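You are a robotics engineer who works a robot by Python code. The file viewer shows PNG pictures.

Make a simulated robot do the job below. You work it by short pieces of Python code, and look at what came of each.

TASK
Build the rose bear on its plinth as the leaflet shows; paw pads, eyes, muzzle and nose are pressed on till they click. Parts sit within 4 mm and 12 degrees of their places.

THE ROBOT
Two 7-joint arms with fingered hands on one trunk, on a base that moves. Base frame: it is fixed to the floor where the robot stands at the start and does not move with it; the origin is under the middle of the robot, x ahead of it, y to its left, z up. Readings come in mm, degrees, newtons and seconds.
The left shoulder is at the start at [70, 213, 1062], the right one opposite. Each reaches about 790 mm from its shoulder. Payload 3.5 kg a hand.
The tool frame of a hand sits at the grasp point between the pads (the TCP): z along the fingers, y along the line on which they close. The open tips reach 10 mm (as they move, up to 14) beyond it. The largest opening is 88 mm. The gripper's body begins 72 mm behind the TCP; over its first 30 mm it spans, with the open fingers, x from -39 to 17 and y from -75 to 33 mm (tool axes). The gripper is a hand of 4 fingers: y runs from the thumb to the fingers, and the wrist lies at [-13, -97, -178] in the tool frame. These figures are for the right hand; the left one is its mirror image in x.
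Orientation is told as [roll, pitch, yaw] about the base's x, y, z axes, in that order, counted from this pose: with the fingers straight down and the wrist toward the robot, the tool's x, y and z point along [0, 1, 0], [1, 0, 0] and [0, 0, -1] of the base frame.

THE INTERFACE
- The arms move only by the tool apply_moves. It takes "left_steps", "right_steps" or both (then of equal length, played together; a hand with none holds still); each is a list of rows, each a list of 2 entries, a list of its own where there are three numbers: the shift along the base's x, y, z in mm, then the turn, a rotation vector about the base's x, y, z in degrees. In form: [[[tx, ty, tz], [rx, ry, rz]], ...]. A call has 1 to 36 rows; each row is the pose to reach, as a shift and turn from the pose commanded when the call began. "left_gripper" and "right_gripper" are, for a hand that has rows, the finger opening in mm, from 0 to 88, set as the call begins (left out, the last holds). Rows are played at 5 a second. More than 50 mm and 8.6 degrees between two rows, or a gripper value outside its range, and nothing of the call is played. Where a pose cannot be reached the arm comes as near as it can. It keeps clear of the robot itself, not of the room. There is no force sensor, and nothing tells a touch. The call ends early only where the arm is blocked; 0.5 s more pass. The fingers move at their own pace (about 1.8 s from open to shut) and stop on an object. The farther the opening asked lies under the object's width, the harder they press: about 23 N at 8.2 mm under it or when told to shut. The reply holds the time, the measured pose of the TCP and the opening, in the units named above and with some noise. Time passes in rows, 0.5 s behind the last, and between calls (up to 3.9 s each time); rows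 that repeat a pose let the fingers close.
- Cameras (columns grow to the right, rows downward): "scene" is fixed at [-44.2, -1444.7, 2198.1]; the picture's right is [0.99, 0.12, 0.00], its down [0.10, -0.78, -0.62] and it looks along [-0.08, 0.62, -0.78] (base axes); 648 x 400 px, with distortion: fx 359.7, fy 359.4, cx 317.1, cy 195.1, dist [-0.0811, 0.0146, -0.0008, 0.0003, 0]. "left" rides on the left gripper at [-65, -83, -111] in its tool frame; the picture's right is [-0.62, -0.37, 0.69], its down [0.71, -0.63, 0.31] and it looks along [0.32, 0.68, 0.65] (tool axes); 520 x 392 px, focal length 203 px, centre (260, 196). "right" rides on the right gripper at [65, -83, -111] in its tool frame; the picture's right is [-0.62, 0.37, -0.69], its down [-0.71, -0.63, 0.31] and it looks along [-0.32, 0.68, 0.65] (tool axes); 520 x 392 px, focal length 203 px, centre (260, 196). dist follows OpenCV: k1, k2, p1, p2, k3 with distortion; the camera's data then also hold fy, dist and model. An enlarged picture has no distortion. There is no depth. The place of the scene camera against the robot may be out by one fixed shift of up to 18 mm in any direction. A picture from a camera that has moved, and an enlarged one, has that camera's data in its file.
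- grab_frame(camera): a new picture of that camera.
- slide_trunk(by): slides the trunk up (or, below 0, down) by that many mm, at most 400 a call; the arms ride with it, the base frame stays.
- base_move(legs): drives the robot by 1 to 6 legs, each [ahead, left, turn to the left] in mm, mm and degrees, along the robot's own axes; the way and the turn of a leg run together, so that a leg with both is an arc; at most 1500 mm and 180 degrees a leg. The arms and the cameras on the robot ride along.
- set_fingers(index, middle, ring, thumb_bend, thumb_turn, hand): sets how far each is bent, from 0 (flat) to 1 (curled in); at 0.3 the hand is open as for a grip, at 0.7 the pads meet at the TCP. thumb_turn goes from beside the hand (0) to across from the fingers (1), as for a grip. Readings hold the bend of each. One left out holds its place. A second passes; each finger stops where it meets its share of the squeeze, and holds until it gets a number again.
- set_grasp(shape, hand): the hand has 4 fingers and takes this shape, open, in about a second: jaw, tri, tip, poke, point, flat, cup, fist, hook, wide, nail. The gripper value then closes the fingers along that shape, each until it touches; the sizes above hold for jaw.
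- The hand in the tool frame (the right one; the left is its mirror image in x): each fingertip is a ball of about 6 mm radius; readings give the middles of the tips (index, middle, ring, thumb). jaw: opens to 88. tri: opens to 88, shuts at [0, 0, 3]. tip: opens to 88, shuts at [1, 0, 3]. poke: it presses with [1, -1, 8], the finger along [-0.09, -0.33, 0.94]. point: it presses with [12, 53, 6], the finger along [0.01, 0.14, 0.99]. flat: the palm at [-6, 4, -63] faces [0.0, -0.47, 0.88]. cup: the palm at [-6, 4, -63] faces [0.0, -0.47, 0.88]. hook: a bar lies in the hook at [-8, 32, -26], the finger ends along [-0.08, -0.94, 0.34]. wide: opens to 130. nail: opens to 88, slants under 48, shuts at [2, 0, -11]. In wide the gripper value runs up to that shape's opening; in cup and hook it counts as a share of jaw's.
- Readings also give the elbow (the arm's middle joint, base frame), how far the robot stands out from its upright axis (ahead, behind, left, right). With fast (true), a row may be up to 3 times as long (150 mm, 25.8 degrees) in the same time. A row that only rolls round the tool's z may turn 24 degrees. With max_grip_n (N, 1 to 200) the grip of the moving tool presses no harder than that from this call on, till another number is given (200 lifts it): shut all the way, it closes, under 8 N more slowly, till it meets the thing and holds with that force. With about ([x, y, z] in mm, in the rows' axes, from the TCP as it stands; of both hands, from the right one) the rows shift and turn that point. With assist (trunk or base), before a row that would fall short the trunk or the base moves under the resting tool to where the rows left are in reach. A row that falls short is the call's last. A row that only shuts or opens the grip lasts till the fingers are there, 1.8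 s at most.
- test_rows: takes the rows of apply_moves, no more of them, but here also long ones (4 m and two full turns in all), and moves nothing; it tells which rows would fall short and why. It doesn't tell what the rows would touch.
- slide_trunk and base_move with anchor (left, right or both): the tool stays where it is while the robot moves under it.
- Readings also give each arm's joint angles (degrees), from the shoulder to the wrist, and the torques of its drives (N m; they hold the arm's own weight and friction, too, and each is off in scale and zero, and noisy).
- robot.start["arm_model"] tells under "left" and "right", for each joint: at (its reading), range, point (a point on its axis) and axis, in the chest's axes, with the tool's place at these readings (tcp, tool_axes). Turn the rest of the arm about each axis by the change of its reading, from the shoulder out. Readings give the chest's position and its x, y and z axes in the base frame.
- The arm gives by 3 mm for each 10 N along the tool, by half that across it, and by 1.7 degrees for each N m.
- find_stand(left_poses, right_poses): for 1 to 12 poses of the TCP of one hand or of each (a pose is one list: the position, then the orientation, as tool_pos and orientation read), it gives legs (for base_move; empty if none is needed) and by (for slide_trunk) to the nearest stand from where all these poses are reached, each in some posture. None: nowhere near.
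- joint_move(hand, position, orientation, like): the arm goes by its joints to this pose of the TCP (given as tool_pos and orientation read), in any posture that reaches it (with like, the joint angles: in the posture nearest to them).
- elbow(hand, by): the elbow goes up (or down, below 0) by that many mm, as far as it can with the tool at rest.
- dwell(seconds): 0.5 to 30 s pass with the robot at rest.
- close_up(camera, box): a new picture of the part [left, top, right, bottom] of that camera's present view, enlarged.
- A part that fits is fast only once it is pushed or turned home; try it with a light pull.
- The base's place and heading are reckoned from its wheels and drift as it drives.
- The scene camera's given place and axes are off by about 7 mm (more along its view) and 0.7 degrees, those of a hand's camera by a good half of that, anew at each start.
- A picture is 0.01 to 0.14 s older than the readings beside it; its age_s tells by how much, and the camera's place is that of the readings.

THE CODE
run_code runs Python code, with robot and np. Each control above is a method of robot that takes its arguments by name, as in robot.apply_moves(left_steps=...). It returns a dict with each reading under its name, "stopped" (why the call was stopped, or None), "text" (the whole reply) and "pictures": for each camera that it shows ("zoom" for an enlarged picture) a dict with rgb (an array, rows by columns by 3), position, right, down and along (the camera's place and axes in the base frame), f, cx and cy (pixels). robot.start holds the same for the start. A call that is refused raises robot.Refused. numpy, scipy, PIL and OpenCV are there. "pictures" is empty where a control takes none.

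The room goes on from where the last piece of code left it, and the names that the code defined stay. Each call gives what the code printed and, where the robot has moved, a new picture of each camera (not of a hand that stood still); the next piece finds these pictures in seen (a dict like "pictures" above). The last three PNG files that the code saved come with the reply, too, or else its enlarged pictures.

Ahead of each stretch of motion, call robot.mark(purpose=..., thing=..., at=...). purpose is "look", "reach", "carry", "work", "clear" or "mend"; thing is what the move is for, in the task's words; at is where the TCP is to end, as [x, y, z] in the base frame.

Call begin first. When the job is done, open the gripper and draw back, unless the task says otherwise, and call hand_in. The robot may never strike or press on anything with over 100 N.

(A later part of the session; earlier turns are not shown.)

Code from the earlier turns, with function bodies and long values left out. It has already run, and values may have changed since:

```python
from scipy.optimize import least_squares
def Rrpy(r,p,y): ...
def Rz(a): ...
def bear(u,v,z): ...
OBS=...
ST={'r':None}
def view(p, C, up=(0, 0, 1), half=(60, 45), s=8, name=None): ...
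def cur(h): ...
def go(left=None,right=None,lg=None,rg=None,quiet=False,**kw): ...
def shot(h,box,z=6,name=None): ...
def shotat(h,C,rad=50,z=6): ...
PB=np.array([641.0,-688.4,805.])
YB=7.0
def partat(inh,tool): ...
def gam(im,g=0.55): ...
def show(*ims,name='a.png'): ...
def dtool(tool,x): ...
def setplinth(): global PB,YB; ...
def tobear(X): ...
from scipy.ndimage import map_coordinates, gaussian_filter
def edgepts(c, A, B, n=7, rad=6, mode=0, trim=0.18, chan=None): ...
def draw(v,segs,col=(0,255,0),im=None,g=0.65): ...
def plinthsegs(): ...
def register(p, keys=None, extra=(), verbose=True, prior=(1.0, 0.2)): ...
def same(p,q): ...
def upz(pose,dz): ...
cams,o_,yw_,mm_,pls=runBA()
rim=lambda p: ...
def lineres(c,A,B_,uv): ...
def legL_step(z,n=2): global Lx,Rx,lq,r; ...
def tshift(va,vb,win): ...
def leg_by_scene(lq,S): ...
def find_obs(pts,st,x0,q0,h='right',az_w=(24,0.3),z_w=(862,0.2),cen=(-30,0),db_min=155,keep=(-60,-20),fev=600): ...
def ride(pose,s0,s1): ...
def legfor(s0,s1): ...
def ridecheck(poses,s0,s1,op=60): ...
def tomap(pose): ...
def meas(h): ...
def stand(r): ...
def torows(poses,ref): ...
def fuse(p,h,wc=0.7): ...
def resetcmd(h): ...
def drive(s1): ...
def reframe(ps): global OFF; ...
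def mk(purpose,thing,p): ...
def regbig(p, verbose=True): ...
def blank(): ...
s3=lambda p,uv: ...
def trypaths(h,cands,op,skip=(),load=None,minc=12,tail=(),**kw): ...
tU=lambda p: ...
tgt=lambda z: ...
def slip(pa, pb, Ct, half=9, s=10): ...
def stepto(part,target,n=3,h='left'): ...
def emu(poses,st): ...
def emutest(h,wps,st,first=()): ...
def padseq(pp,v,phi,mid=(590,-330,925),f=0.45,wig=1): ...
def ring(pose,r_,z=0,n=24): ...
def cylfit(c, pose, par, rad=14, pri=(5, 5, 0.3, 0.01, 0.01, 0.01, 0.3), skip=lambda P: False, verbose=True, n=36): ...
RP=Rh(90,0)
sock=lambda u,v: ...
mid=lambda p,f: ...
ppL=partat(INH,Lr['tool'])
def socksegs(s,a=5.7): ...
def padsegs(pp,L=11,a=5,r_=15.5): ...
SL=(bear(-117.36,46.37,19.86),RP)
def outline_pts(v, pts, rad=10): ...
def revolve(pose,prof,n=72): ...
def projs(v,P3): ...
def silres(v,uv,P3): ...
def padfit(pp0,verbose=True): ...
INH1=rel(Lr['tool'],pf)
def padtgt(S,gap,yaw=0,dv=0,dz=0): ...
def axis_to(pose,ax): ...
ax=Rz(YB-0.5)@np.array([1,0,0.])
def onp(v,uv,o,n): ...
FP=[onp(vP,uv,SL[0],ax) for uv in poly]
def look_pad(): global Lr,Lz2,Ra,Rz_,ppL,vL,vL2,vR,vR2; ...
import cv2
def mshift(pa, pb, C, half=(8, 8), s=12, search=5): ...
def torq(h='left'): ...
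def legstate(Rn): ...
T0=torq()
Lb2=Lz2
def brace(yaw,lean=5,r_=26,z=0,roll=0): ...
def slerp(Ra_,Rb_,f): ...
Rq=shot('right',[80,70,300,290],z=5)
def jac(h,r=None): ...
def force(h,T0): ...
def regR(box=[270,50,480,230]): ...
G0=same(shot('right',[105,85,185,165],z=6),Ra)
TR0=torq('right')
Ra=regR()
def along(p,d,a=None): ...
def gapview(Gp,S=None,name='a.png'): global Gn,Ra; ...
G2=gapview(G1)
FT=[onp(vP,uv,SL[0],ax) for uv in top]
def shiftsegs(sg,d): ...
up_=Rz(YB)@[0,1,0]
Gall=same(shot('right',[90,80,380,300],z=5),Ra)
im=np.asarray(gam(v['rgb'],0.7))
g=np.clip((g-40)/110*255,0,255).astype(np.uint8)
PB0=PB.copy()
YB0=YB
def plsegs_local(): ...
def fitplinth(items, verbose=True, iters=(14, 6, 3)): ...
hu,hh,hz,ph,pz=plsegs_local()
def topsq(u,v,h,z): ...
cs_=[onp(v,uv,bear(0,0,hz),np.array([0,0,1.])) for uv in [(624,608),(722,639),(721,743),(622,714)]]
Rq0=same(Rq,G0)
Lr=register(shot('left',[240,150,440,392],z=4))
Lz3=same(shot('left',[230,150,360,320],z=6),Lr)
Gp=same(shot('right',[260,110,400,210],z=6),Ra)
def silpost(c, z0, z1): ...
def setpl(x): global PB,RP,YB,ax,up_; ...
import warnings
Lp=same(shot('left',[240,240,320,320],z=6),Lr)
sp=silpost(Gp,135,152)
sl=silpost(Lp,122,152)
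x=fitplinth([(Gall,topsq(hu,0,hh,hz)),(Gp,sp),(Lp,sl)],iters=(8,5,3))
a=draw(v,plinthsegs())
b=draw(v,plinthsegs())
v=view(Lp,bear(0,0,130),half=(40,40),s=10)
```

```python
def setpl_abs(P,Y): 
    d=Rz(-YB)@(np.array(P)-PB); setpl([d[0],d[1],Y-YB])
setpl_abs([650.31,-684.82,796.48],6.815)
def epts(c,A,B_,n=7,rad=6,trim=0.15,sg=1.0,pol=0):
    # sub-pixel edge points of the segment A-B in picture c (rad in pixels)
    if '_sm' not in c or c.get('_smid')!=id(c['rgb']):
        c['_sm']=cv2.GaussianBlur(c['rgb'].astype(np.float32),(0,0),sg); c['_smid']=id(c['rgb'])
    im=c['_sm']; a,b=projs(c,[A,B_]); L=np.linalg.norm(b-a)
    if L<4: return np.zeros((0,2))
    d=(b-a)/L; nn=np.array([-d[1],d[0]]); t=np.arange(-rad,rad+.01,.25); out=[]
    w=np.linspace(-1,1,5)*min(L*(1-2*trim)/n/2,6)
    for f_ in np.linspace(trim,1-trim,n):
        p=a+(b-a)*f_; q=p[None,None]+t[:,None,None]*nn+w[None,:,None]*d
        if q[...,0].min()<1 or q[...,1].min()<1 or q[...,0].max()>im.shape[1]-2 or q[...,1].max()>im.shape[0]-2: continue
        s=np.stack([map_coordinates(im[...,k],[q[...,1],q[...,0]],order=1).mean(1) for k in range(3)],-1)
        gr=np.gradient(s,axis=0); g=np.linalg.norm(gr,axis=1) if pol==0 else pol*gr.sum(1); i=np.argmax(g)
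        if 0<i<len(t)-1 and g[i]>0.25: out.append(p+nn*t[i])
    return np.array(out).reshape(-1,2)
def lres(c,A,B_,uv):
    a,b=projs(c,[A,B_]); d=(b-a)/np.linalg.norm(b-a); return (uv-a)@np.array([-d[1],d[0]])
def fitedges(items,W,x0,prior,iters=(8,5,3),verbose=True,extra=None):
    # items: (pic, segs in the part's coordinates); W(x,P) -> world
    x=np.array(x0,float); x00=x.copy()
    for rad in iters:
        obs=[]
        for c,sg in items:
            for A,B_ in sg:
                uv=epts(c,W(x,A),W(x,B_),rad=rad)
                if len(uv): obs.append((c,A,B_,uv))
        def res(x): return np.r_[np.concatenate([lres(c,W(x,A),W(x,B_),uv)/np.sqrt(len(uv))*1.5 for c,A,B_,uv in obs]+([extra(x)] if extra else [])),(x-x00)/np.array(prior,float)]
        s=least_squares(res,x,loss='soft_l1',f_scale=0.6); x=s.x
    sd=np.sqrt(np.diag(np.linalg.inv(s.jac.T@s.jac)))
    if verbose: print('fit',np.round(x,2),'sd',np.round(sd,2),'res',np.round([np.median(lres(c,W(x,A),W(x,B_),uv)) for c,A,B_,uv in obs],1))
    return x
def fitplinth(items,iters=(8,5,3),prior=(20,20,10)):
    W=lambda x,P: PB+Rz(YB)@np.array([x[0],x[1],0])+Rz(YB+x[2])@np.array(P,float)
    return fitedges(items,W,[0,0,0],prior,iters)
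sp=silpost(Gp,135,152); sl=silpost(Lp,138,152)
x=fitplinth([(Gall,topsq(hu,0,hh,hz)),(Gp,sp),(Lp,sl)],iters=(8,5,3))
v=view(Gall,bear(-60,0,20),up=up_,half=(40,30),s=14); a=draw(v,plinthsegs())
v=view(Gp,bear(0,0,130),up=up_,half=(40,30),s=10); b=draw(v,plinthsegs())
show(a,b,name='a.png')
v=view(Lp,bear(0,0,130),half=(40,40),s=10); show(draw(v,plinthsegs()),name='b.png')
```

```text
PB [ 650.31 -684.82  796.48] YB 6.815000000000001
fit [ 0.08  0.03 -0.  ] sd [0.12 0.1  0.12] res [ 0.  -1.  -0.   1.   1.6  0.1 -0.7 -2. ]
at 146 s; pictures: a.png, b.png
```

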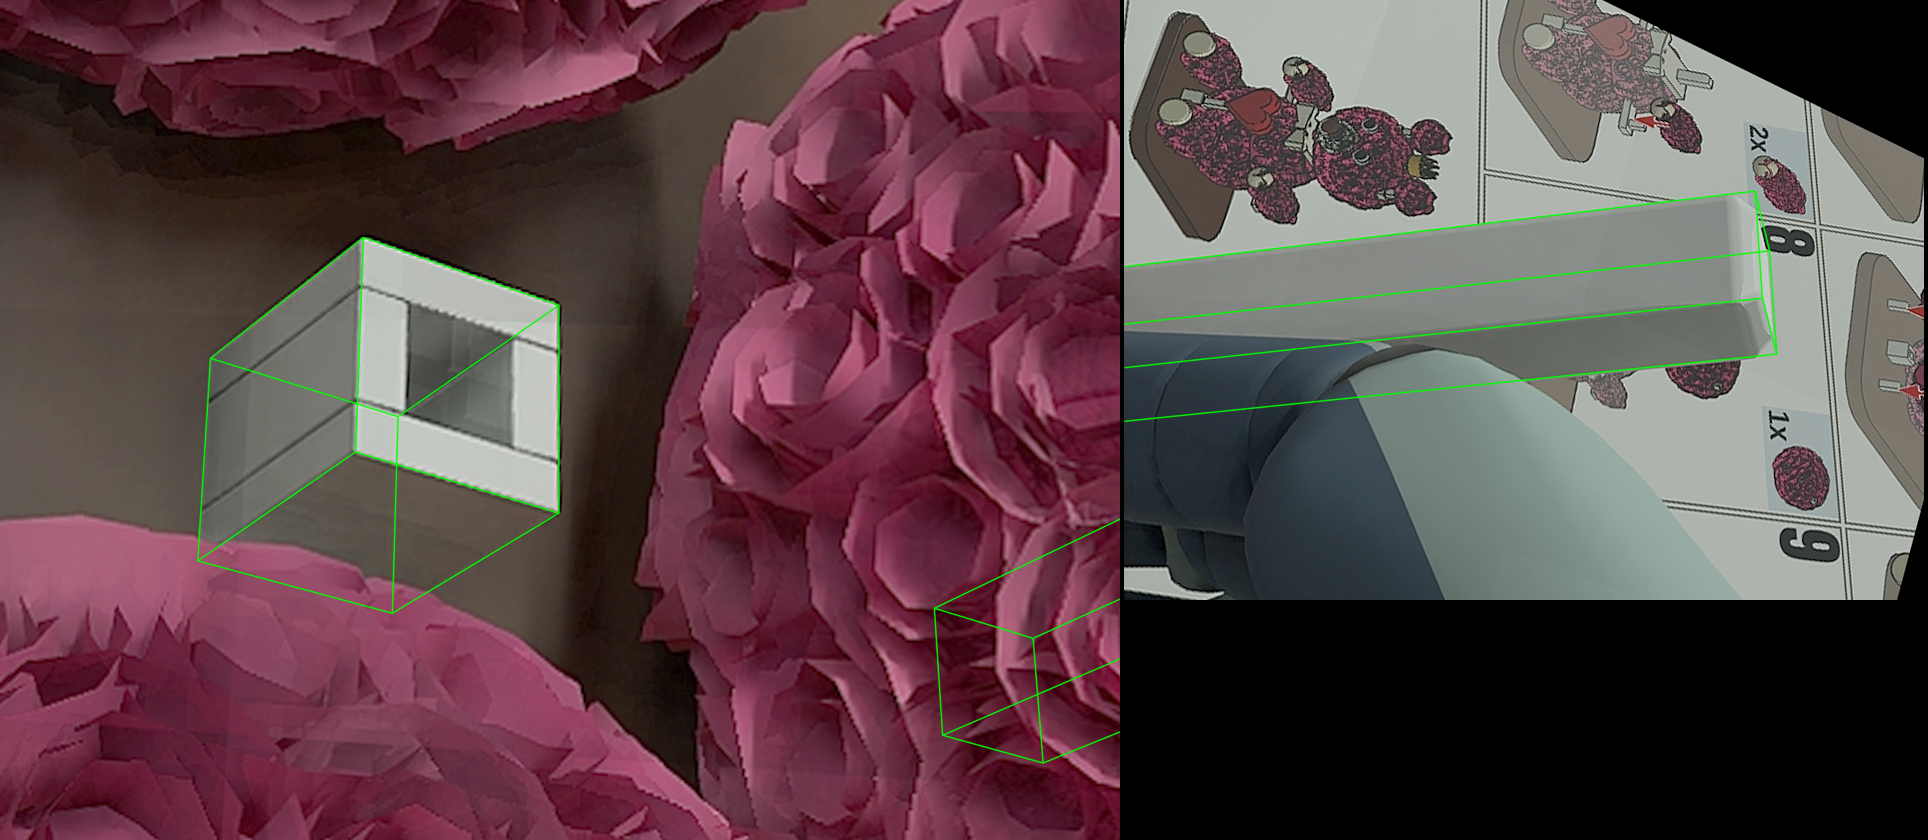

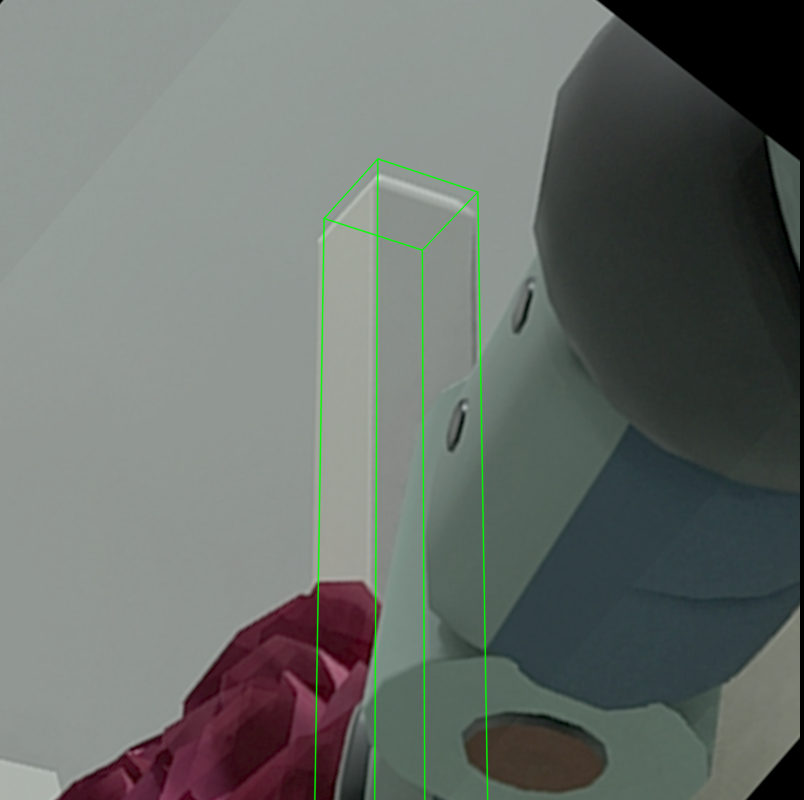

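```python
axo=Rz(YB0)@np.array([1.,0,0]); upo=Rz(YB0)@np.array([0,1.,0])
v=view(G2,SL[0]+axo*6+[0,0,12],up=upo,half=(10,16),s=36)
for uv,z in [((349,545),33.3),((319,950),29.1)]:
    print('face vertex',tobear(onp(v,uv,bear(0,0,z),np.array([0,0,1.]))))
def silpts(c,P3,keep=None,n=48,rad=4,pol=0):
    Q=projs(c,P3); H=ConvexHull(Q); V=Q[H.vertices]; V=np.r_[V,V[:1]]
    s=np.r_[0,np.cumsum(np.linalg.norm(np.diff(V,axis=0),axis=1))]; out=[]
    if '_sm' not in c or c.get('_smid')!=id(c['rgb']):
        c['_sm']=cv2.GaussianBlur(c['rgb'].astype(np.float32),(0,0),1.0); c['_smid']=id(c['rgb'])
    im=c['_sm']; t=np.arange(-rad,rad+.01,.25); at=lambda a: np.array([np.interp(a%s[-1],s,V[:,k]) for k in (0,1)])
    for a in np.linspace(0,s[-1],n,endpoint=False):
        p=at(a); d=at(a+2)-at(a-2); d/=np.linalg.norm(d); nn=np.array([d[1],-d[0]])
        q=p+t[:,None]*nn
        if q.min()<1 or q[:,0].max()>im.shape[1]-2 or q[:,1].max()>im.shape[0]-2: continue
        sv=np.stack([map_coordinates(im[...,k],[q[:,1],q[:,0]],order=1) for k in range(3)],-1)
        g=np.linalg.norm(np.gradient(sv,axis=0),axis=1); i=np.argmax(g)
        if 0<i<len(t)-1 and g[i]>0.8:
            if keep is None or keep(sv[max(i-8,0)],sv[min(i+8,len(t)-1)]): out.append(q[i])
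    return np.array(out).reshape(-1,2)
def fitrev(pics,pose0,proff,par0,prior,iters=(12,6,3),keep=None,verbose=True,extra=None):
    x=np.zeros(6+len(par0)); par0=np.array(par0,float)
    P=lambda x: revolve(dtool(pose0,x[:6]),proff(par0+x[6:]),n=60)
    for rad in iters:
        obs=[(c,silpts(c,P(x),keep=keep,rad=rad)) for c in pics]
        def res(x):
            P3=P(x); return np.r_[np.concatenate([silres(c,uv,P3)/1.5 for c,uv in obs if len(uv)]+([extra(x)] if extra else [])),x/np.array(prior,float)]
        s=least_squares(res,x,loss='cauchy',f_scale=0.6,diff_step=None); x=s.x
    sd=np.sqrt(np.diag(np.linalg.inv(s.jac.T@s.jac)))
    if verbose: print('rev',np.round(x[:6],2),np.round(par0+x[6:],2),'sd',np.round(sd,2),[(len(uv),round(float(np.median(np.abs(silres(c,uv,P(x))))),2)) for c,uv in obs if len(uv)])
    return dtool(pose0,x[:6]),par0+x[6:],obs
def padprof(p): r_,h=p[:2]; return [(r_,0),(r_,-h+1.5),(r_-0.45,-h+0.45),(r_-1.5,-h)]
cream=lambda a,b: a[0]>=a[2]+3 and abs(a[0]-a[1])<14 and a[1]>45
pz0=(bear(-118.2,46.3,20.0),Rz(-1)@ppL[1]); pz0=(PB0+Rz(YB0)@np.array([-113.5,45.7,20.0]),ppL[1])
pf2,par,obs=fitrev([G2,Lz3],pz0,padprof,[15.6,8],(3,3,3,3,3,3,0.5,1),keep=cream)
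print(tobear(pf2[0]),np.round(Rz(-YB)@pf2[1][:,2],3))
def drawsil(c,pose,prof,C=None,half=(22,22),s=18,up=(0,0,1),uv=None):
    v=view(c,pose[0] if C is None else C,up=up,half=half,s=s); P3=revolve(pose,prof); H=ConvexHull(projs(v,P3)); V=P3[H.vertices]
    return draw(v,[(V[i-1],V[i]) for i in range(len(V))])
show(drawsil(G2,pf2,padprof(par),up=up_),drawsil(Lz3,pf2,padprof(par)),name='a.png')
```

```text
face vertex [-116.81   43.56   33.3 ]
face vertex [-115.89   32.53   29.1 ]
rev [-0.39  0.29 -0.08  0.29  1.27  0.57] [15.91  7.2 ] sd [0.18 0.17 0.12 2.94 0.69 0.49 0.09 0.29] [(31, 0.23), (15, 0.52)]
[-118.42   43.57   19.92] [ 1.    0.02 -0.02]
at 146 s; pictures: a.png
```

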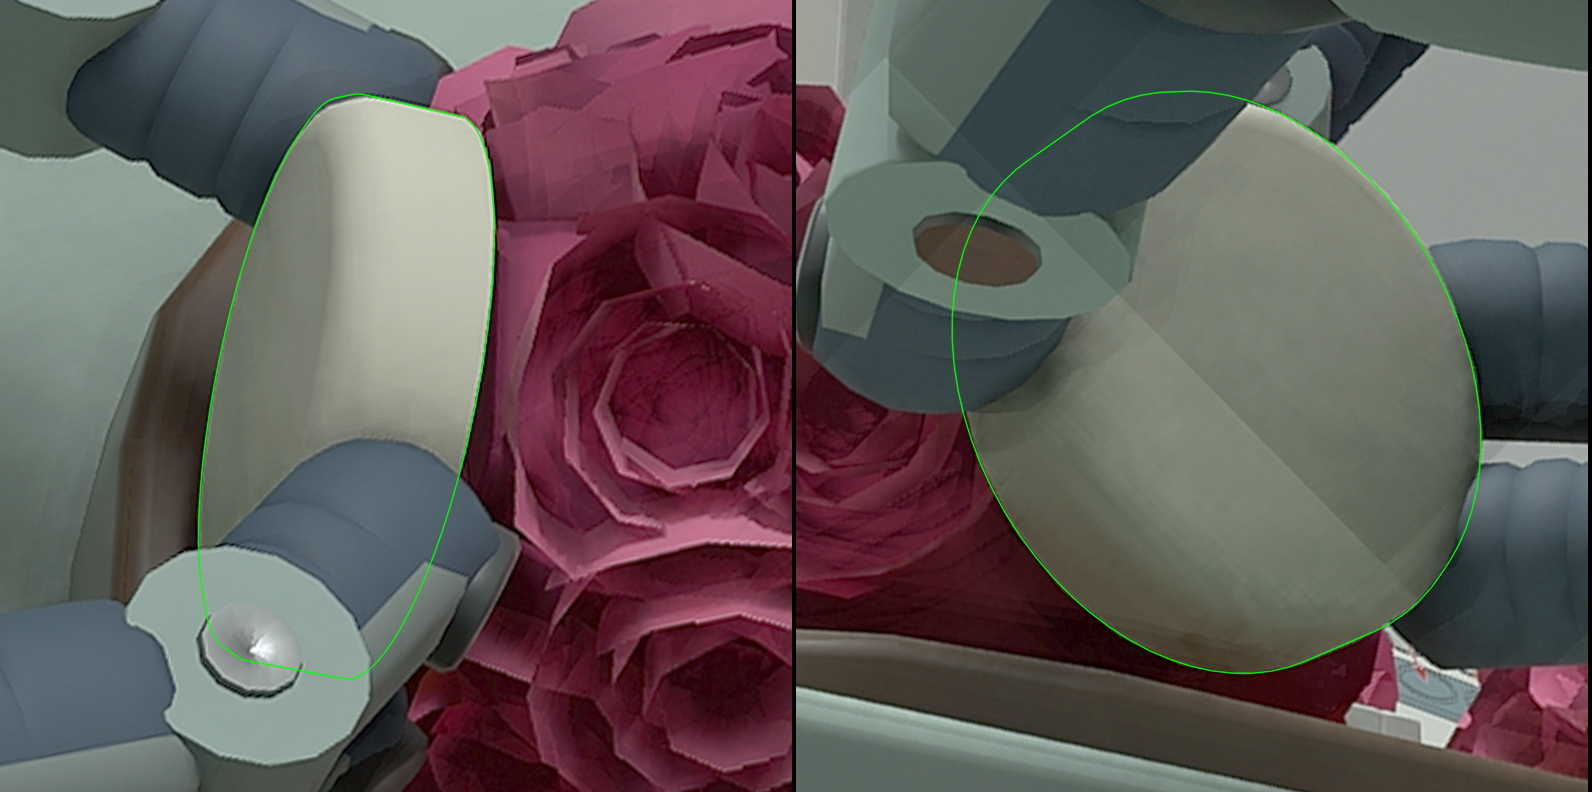

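```python
SL=(bear(-117.36,45.0,19.9),RP)
c=cur('right'); cl=cur('left')
def off(p,du=0,dv=0,dz=0): return (p[0]+Rz(YB)@np.array([du,dv,dz],float),p[1])
mk('work','paw pad',off(cl,4,1.5)[0])
r=go(right=[upz(c,-2)]*3,left=[off(cl,0.5,1.5),off(cl,2.3,1.5),off(cl,4,1.5)])
G3=gapview(G2)
print('L',force('left',T0),'R',force('right',TR0),tobear(partat(INH1,meas('left'))[0]),tobear(partat(INH1,cur('left'))[0]))
Lr=register(shot('left',[240,150,440,392],z=4))
Lz4=same(shot('left',[230,150,340,290],z=6),Lr); slip(Lb2,Lz4,np.array([0,-1,0]))
pf3,par,obs=fitrev([G3,Lz4],off(pf2,1,0.7),padprof,[15.9,7.2],(3,3,3,3,3,3,0.01,0.01),keep=cream)
print(tobear(pf3[0]),np.round(Rz(-YB)@pf3[1][:,2],3))
v=view(G3,SL[0]+ax*3+[0,0,12],up=up_,half=(10,16),s=36)
g=v['rgb'][...,0].astype(float); g=np.clip((g-40)/110*255,0,255).astype(np.uint8)
show(np.asarray(gam(v['rgb'],0.7)),np.stack([g]*3,-1),name='b.png')
print(mshift(Gall,same(shotat('right',bear(hu,0,hz),30),Ra),bear(hu,0,hz),half=(10,10)))
```

```text
t 146.9 left [ 522.34 -657.14  816.  ] [89.5, 0.1, -84.5] err [-6.28 -2.42 -0.69] [ 0.13  0.23 -0.13] open 21.5 q [89, -18, 24, 91, 28, 91, -86] chest 1138.1
t 146.9 right [ 605.67 -749.29  862.8 ] [-0.5, -5.5, 57.4] err [ 0.58 -1.35  8.58] [ 1.   -1.22 -0.  ] open 87.5 q [100, 6, 9, 46, -39, -35, -48] chest 1138.1
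reg right 269 d [ 1.17  0.49  1.51  0.1  -0.08  0.07] rms 0.04 true-cmd [ 1.75 -0.19  8.52] [ 1.07 -1.32  0.07]
pad [2.29 0.64 1.  ]
leg [4.36 0.86 0.81]
L [ 9.4  1.4 -0.1] R [  7.3   0.9 -19.7] [-117.26   43.18   19.31] [-110.73   44.85   20.03]
reg left 32 d [-0.3   0.3  -0.23  0.11  0.03  0.03] rms 0.09 true-cmd [-4.97 -0.7  -0.76] [ 0.27  0.31 -0.05]
slip [0.9 0.4] 0.87
rev [ 1.29  0.97  0.29  0.2  -0.16 -0.21] [15.9  7.2] sd [0.04 0.11 0.1  2.87 0.5  0.4  0.01 0.01] [(32, 0.29), (18, 0.5)]
[-116.03   45.09   20.2 ] [ 1.    0.02 -0.02]
[0.43 1.7  0.93]
at 147 s; pictures: scene, a.png, b.png
```

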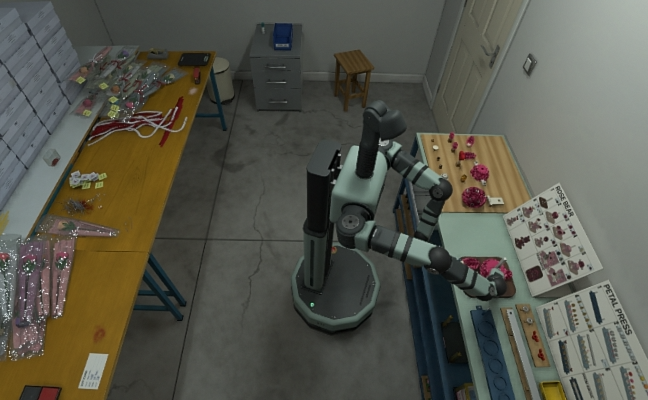

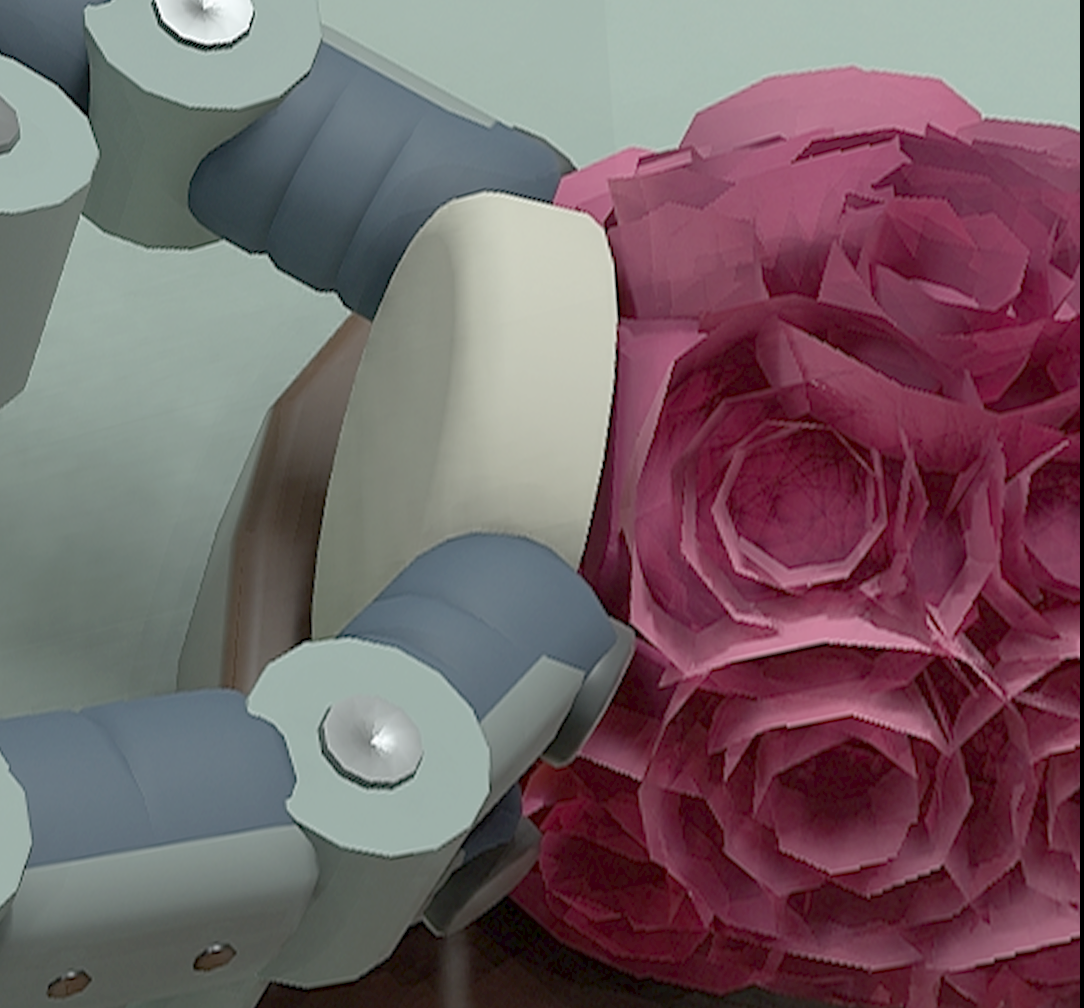

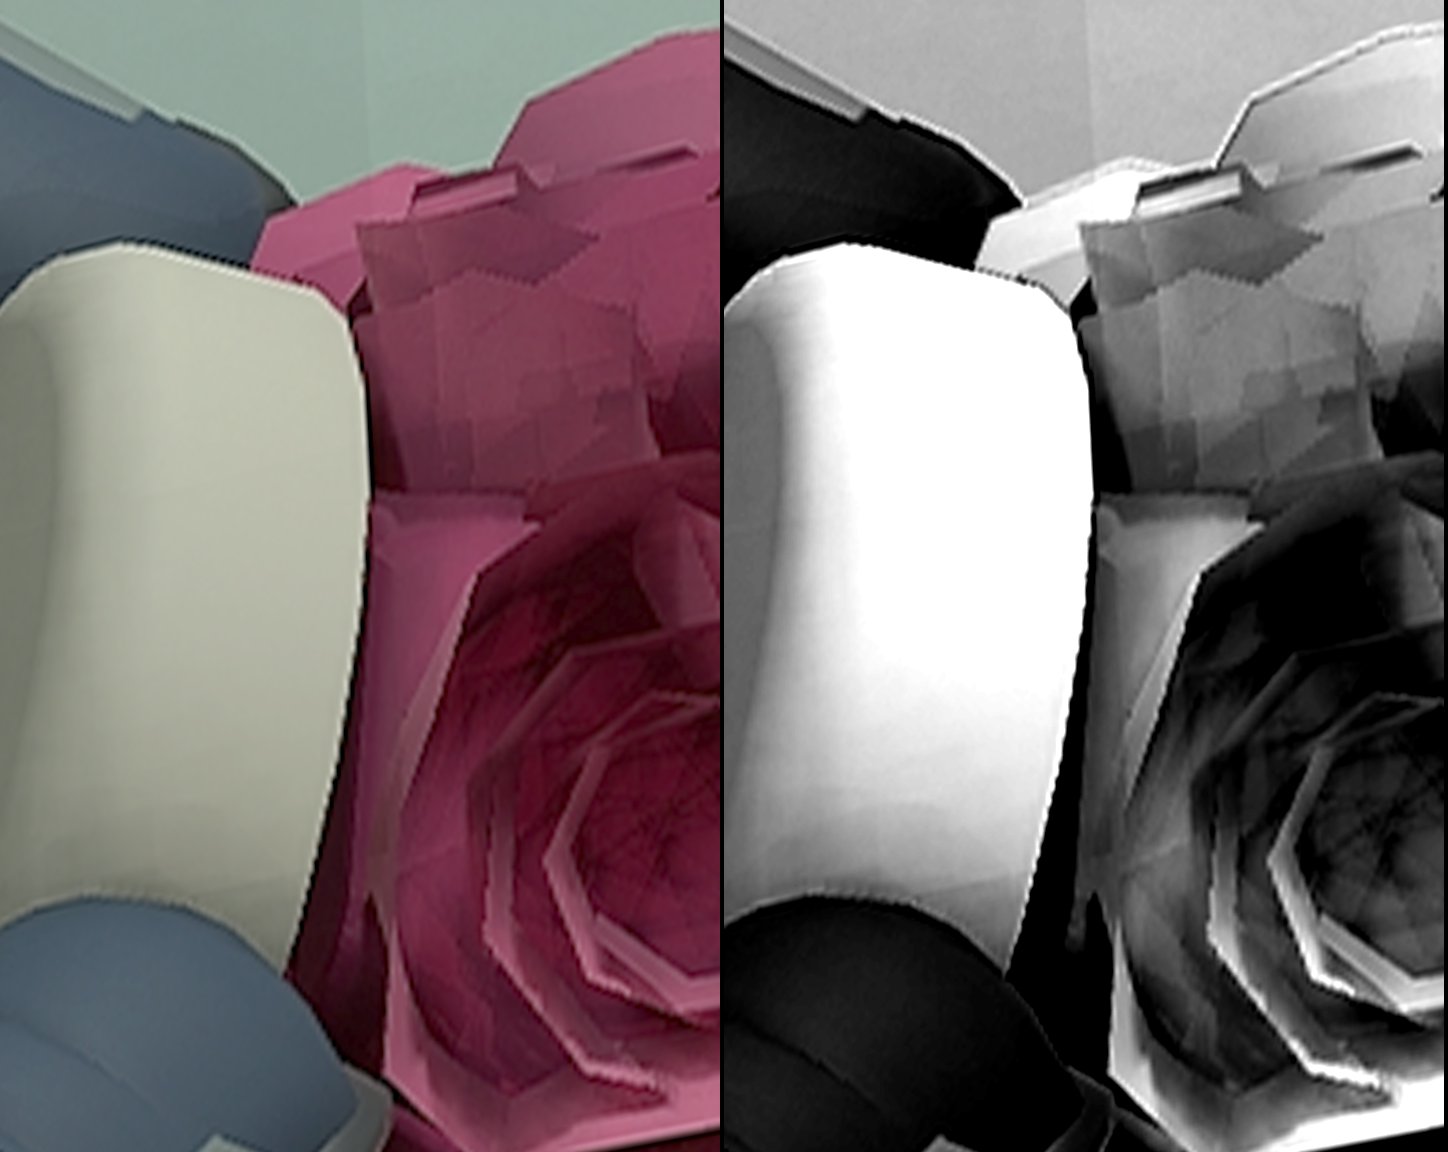

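```python
cl=cur('left')
mk('work','paw pad (light pull)',off(cl,-11)[0])
r=go(left=[off(cl,-4),off(cl,-8),off(cl,-11)])
def padcheck(S,guess,name='b.png'):
    global Ra,Lr,Gn,Lzn
    Ra=regR(); Gn=same(shotat('right',S[0],45),Ra)
    Lr=register(shot('left',[240,150,440,392],z=4)); Lzn=same(shot('left',[230,150,340,290],z=6),Lr)
    print('L',force('left',T0),'R',force('right',TR0),'hand says',tobear(partat(INH1,Lr['tool'])[0]),'cmd',tobear(partat(INH1,cur('left'))[0]))
    g0=(partat(INH1,Lr['tool'])[0],guess[1])
    pf_,par,obs=fitrev([Gn,Lzn],g0,padprof,[15.9,7.2],(3,3,3,3,3,3,0.01,0.01),keep=cream,iters=(16,8,3))
    print('pad',tobear(pf_[0]),np.round(Rz(-YB)@pf_[1][:,2],3))
    v=view(Gn,pf_[0]+ax*2+[0,0,12],up=up_,half=(10,16),s=30)
    g=v['rgb'][...,0].astype(float); g=np.clip((g-40)/110*255,0,255).astype(np.uint8)
    show(np.asarray(gam(v['rgb'],0.7)),np.stack([g]*3,-1),name=name)
    return pf_
pf4=padcheck(SL,pf3); slip(Lb2,Lzn,np.array([0,-1,0]))
print(mshift(Gall,same(shotat('right',bear(hu,0,hz),30),Ra),bear(hu,0,hz),half=(10,10)))
```

```text
t 148.0 left [ 517.12 -655.08  815.1 ] [89.7, 0.2, -84.1] err [-0.58  0.95 -1.59] [0.25 0.04 0.27] open 21.4 q [88, -17, 25, 92, 29, 93, -87] chest 1138.2
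reg right 262 d [ 2.3   0.    2.    0.11 -0.05  0.1 ] rms 0.05 true-cmd [2.95 0.55 8.53] [ 1.22 -1.37  0.12]
reg left 52 d [ 0.95  0.6   0.83  0.07  0.06 -0.01] rms 0.11 true-cmd [ 0.48  1.38 -0.82] [0.3  0.17 0.21]
L [-0.5  1.  -0.2] R [  7.7   1.  -20.8] hand says [-121.1    46.19   19.19] cmd [-121.73   44.85   20.03]
rev [ 0.06  0.23  0.84  0.45 -0.5  -0.08] [15.9  7.2] sd [0.04 0.09 0.08 2.96 0.5  0.34 0.01 0.01] [(30, 0.23), (21, 0.42)]
pad [-121.01   46.41   20.03] [ 1.    0.02 -0.01]
slip [0.7 0.2] 0.85
[0.3  1.53 0.93]
at 148 s; pictures: scene, left, b.png
```

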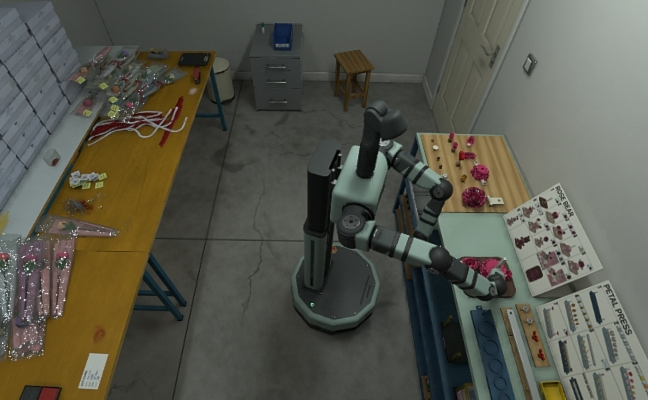

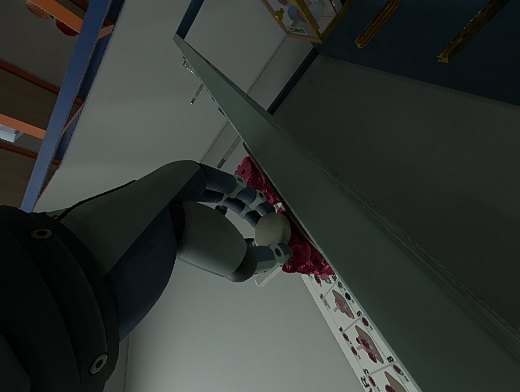

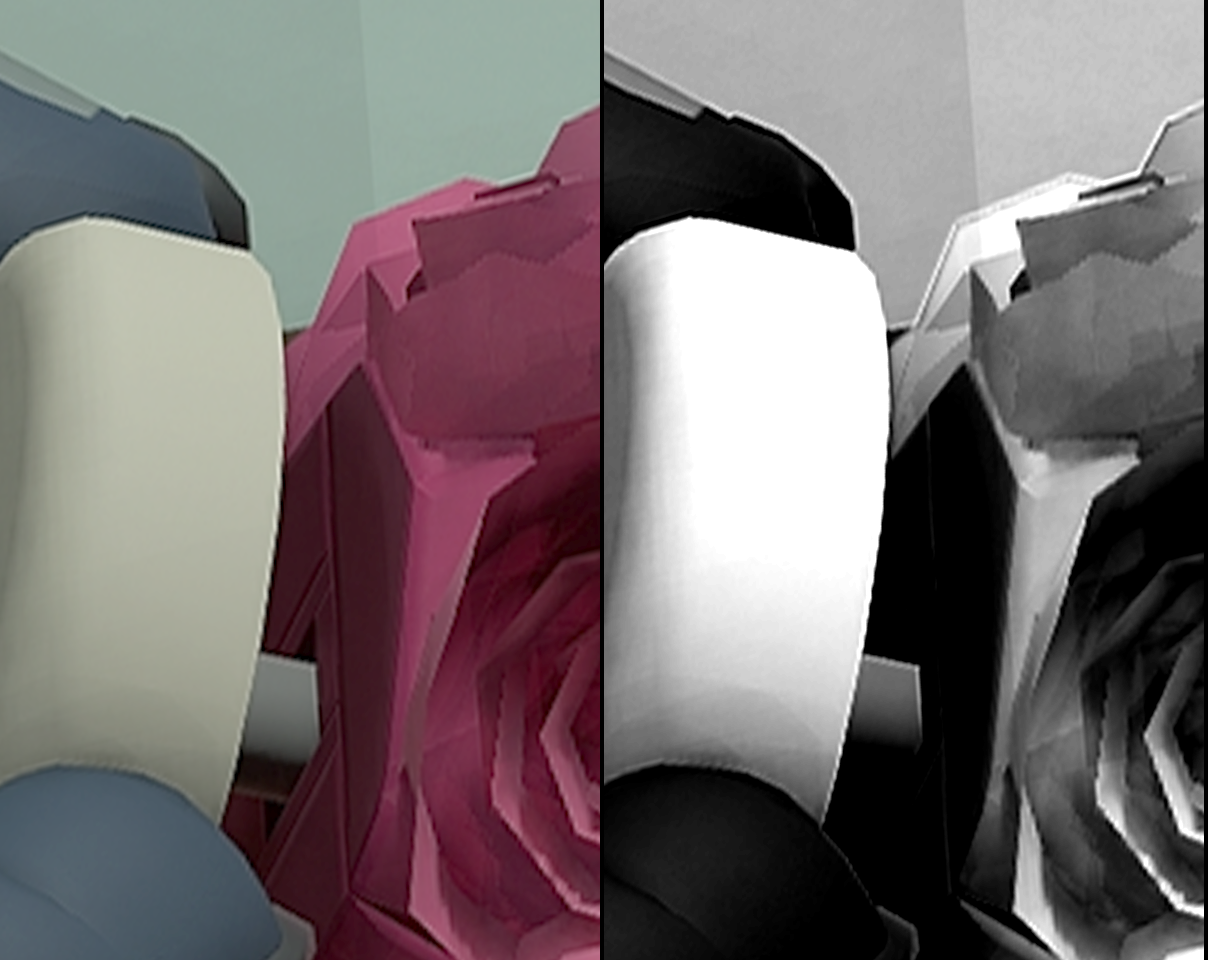

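```python
Gall2=same(shot('right',[90,80,380,300],z=5),Ra); Gp=same(shot('right',[260,110,400,210],z=6),Ra); Lp=same(shot('left',[240,240,320,320],z=6),Lr)
setpl([1.5,0.8,-0.8])
x=fitplinth([(Gall2,topsq(hu,0,hh,hz)),(Gp,silpost(Gp,135,152)),(Lp,silpost(Lp,138,152))],iters=(10,5,3)); setpl(x)
# foot face model (face frame: u=0 on the face, v,z from the socket's middle)
def tob0(X): return Rz(-YB0)@(X-PB0)
o0=np.array([-117.36,46.37,19.86]); Ry0=Rz(1.0)
FACE=[Ry0@(tob0(p)-o0) for p in FT+FP[::-1][1:]]
print(np.round(FACE,1))
a_=2.83
FS=[(FACE[i-1],FACE[i]) for i in range(len(FACE))]+[(FACE[0],FACE[4])]+[((0,-a_,-a_),(0,a_,-a_)),((0,a_,-a_),(0,a_,a_)),((0,a_,a_),(0,-a_,a_)),((0,-a_,a_),(0,-a_,-a_))]
def Wf(x,P): return bear(x[0],x[1],x[2])+Rz(YB+x[3])@Rrpy(0,0,0)@np.diag([1,1,1])@np.zeros(3)+Rz(YB+x[3])@np.array(P,float)
def fsegs(x): return [(Wf(x,a),Wf(x,b)) for a,b in FS]
v=view(Gn,pf4[0]+ax*5+[0,0,5],up=up_,half=(12,18),s=30)
show(draw(v,fsegs([-117,44.5,19.9,2]),g=0.5),np.asarray(gam(v['rgb'],0.45)),name='a.png')
print('pad',tobear(pf4[0]),np.degrees(Rz(-YB)@pf4[1][:,2]))
```

```text
PB [ 651.7  -683.85  796.48] YB 6.0150000000000015
fit [ 0.2  -0.15  0.27] sd [0.1  0.09 0.12] res [-0.  -0.5  0.   0.8  1.7  0.2 -0.3 -1.3]
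PB [ 651.91 -683.98  796.48] YB 6.28513753960417
[[ -0.1  11.9   5. ]
 [ -0.1  10.    8.4]
 [ -0.    0.6  13.3]
 [  0.1  -9.7   9. ]
 [  0.1 -11.1   4.7]
 [  0.1 -12.3  -0.3]
 [  0.1  -9.3  -9.3]
 [  0.   -0.1 -13. ]
 [ -0.1  10.1  -9.1]
 [ -0.1  12.7  -0.2]]
pad [-123.12   44.63   20.03] [57.27  1.48 -0.54]
at 148 s; pictures: a.png
```

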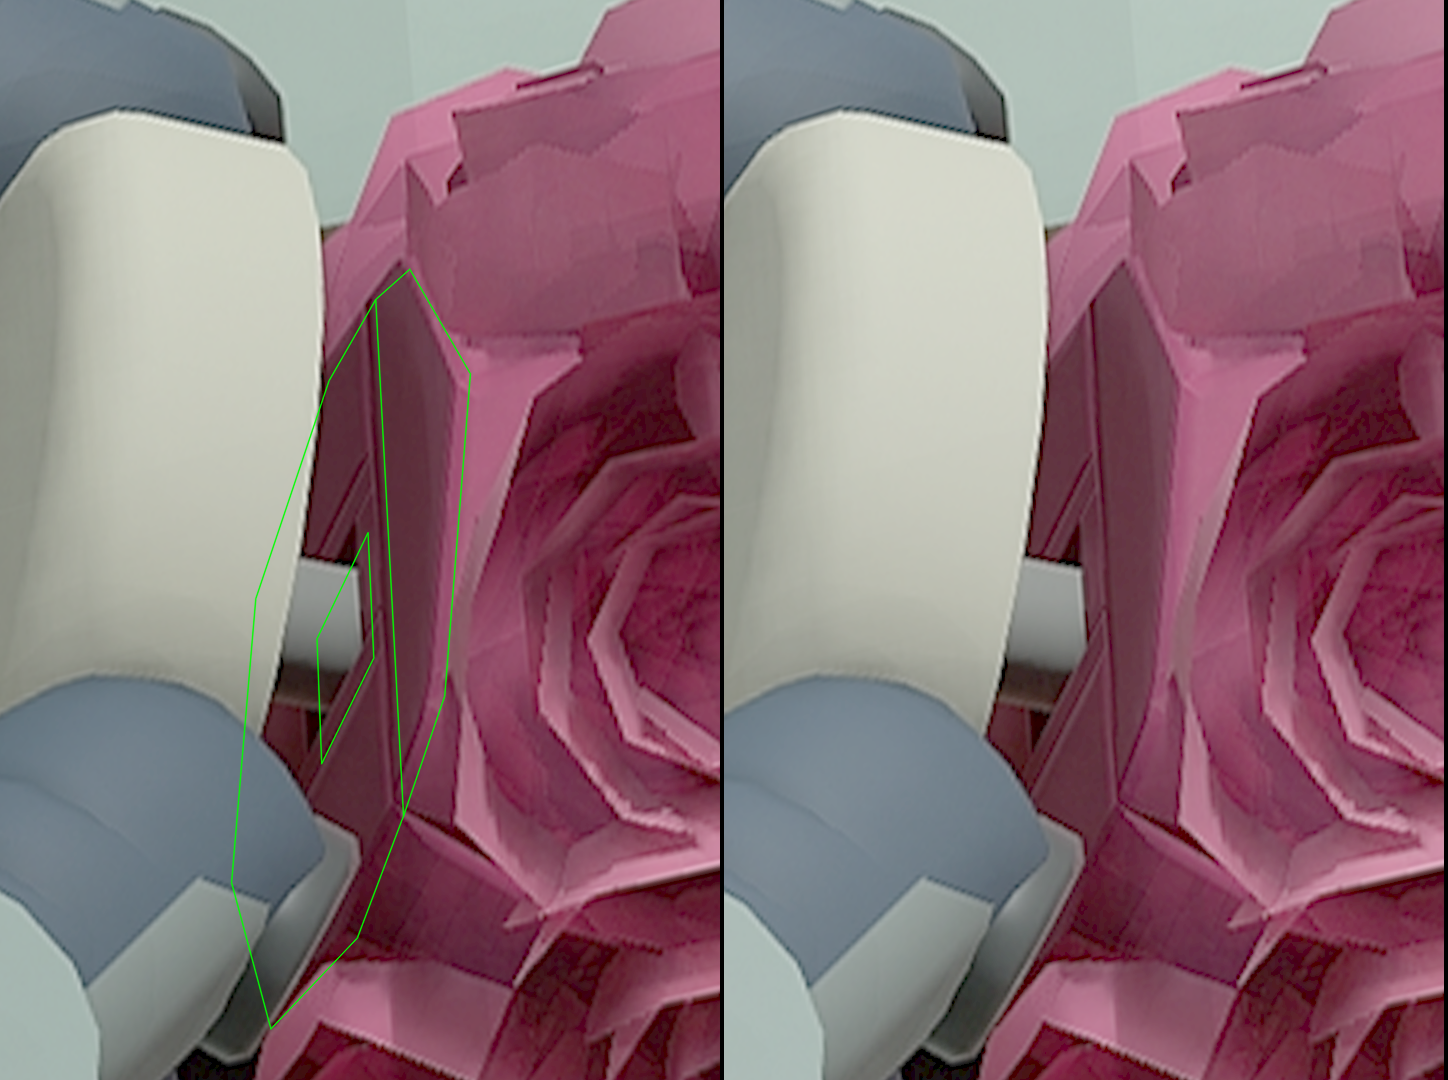

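```python
print(ST['r']['left_fingertips'])
cl=cur('left')
mk('work','paw pad',off(cl,3.5,0.3)[0])
r=go(left=[off(cl,2,0.3),off(cl,3.5,0.3)])
cl=cur('left')
mk('work','paw pad',off(cl,-13)[0])
r=go(left=[cl,off(cl,-6),off(cl,-13)],lg=32)
print(r['left_fingertips'])
Ra=regR(); Gn=same(shotat('right',SL[0],50),Ra)
v=view(Gn,SL[0]-ax*8,up=up_,half=(32,30),s=16); show(gam(v['rgb']),name='a.png')
```

```text
[[-7.1, 15.9, 2.5], [7.3, 17.0, 3.6], [21.4, -3.2, -54.8], [0.9, -19.6, 2.1]]
t 149.5 left [ 520.83 -656.15  816.  ] [89.7, 0.2, -84.1] err [-0.31 -0.81 -0.69] [0.25 0.04 0.27] open 21.4 q [89, -17, 25, 92, 29, 92, -86] chest 1138.2
t 151.2 left [ 508.73 -656.05  816.1 ] [89.7, 0.2, -84.1] err [ 0.51  0.72 -0.59] [0.25 0.04 0.27] open 33.2 q [88, -17, 27, 93, 30, 94, -88] chest 1138.2
[[-7.4, 22.1, 3.2], [7.1, 22.1, 2.4], [20.8, -5.8, -47.3], [0.6, -22.5, 1.4]]
reg right 270 d [ 2.27  0.07  1.96  0.13 -0.07  0.04] rms 0.04 true-cmd [2.96 0.91 8.55] [ 1.18 -1.36  0.1 ]
at 151 s; pictures: scene, left, a.png
```

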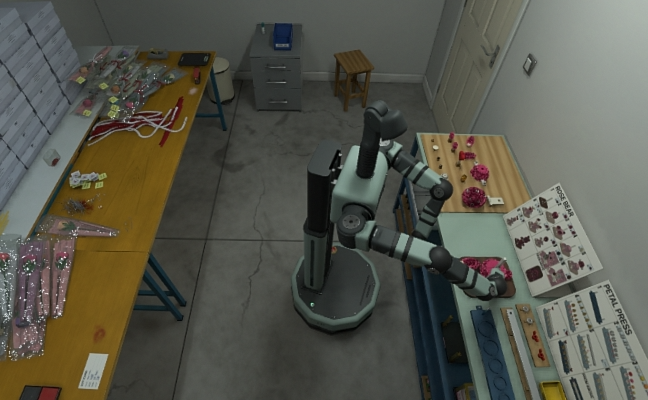

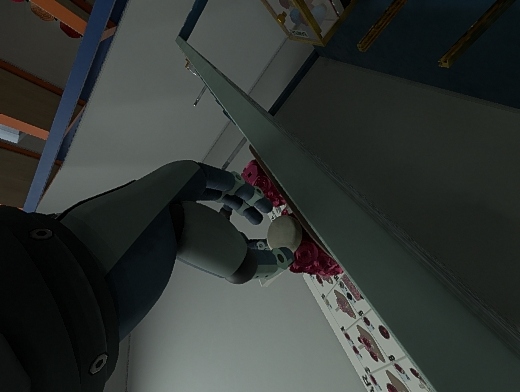

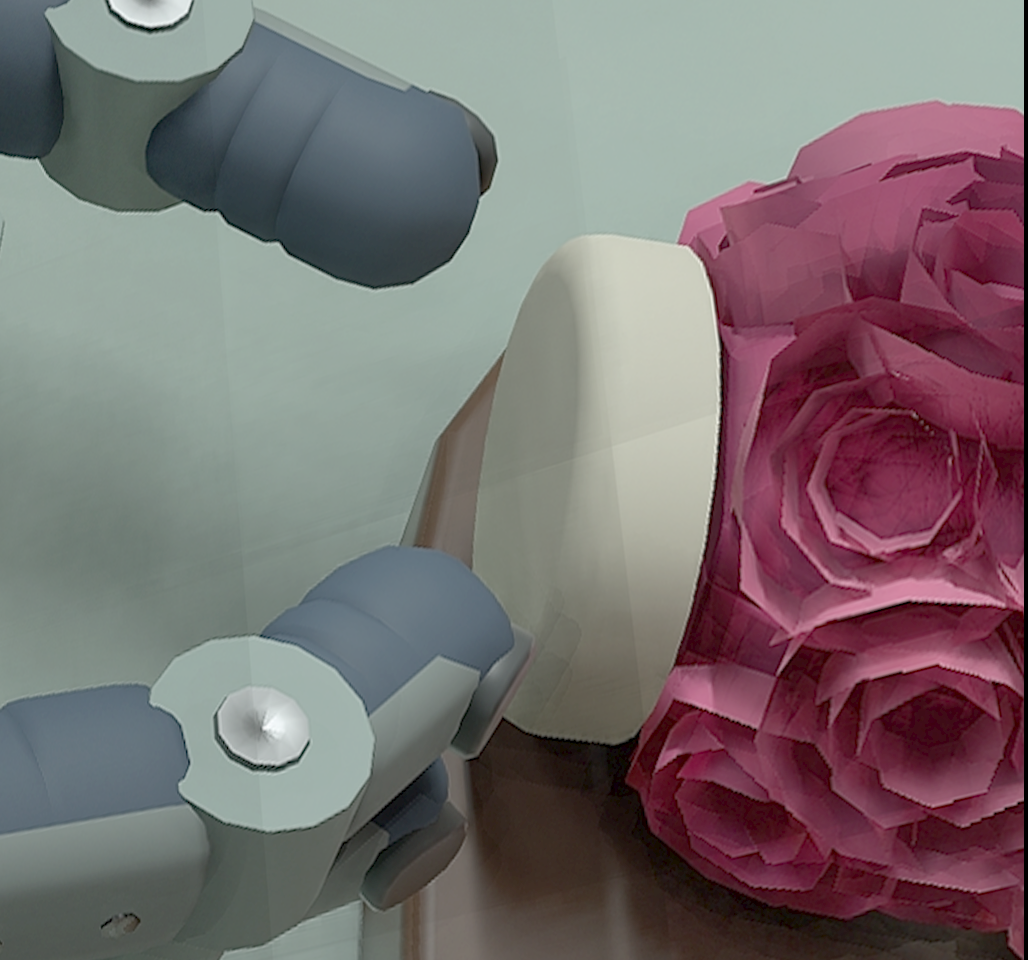

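```python
cl=cur('left')
mk('work','paw pad',off(cl,5.5)[0])
r=go(left=[cl,cl,cl,off(cl,2),off(cl,4),off(cl,5.5)],lg=0)
print(r['left_fingertips'])
PF=pf4
def facecheck(S,name='b.png',vg=0):
    global Ra,Lr,Gn,Lzn,PF
    Ra=regR(); Gn=same(shotat('right',S[0],45),Ra)
    Lr=register(shot('left',[240,150,440,392],z=4)); Lzn=same(shot('left',[230,150,340,290],z=6),Lr)
    print('L',force('left',T0),'R',force('right',TR0),'tcp',tobear(Lr['tool'][0]),'cmd',tobear(cur('left')[0]))
    g0=(S[0]-ax*1,PF[1])
    PF,par,obs=fitrev([Gn,Lzn],g0,padprof,[15.9,7.2],(3,3,3,3,3,3,0.01,0.01),keep=cream,iters=(20,8,3))
    print('pad',tobear(PF[0]),np.round(np.degrees(Rz(-YB)@PF[1][:,2])[1:],1))
    v=view(Gn,S[0]+ax*1+[0,0,12],up=up_,half=(10,16),s=30)
    g=v['rgb'][...,0].astype(float); g=np.clip((g-40)/110*255,0,255).astype(np.uint8)
    v2=view(Gn,S[0]-ax*8,up=up_,half=(20,30),s=16)
    show(np.asarray(gam(v['rgb'],0.7)),np.stack([g]*3,-1),np.asarray(gam(v2['rgb'],0.7)),name=name)
    print('plinth',mshift(Gall2,same(shotat('right',bear(hu,0,hz),30),Ra),bear(hu,0,hz),half=(10,10)))
SL=(bear(-117.35,45.0,19.9),RP)
facecheck(SL)
```

```text
t 154.1 left [ 512.43 -656.42  815.1 ] [89.7, 0.2, -84.2] err [-1.26 -0.25 -1.59] [0.25 0.04 0.17] open 0.0 q [88, -17, 26, 92, 29, 94, -87] chest 1138.2
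[[-7.3, 1.6, 4.1], [6.8, -0.2, 2.3], [21.0, -6.3, -52.2], [-1.2, 0.2, 0.8]]
reg right 264 d [ 2.18  0.11  1.93  0.12 -0.06  0.06] rms 0.04 true-cmd [2.54 0.84 8.61] [ 1.16 -1.34  0.14]
reg left 53 d [0.77 0.87 0.1  0.1  0.12 0.08] rms 0.1 true-cmd [-0.56  0.65 -1.02] [0.29 0.19 0.19]
L [0.3 2.  0.7] R [  7.3   0.7 -20.4] tcp [-134.83   43.48   19.19] cmd [-134.35   42.78   20.21]
rev [ 0.48 -0.29 -0.81  1.13 -0.53  3.43] [15.9  7.2] sd [0.1  0.12 0.14 4.   0.81 0.41 0.01 0.01] [(28, 0.31), (20, 0.32)]
pad [-117.9    44.66   19.09] [4.9 0.2]
plinth [0.03 0.03 0.97]
at 154 s; pictures: scene, left, b.png
```

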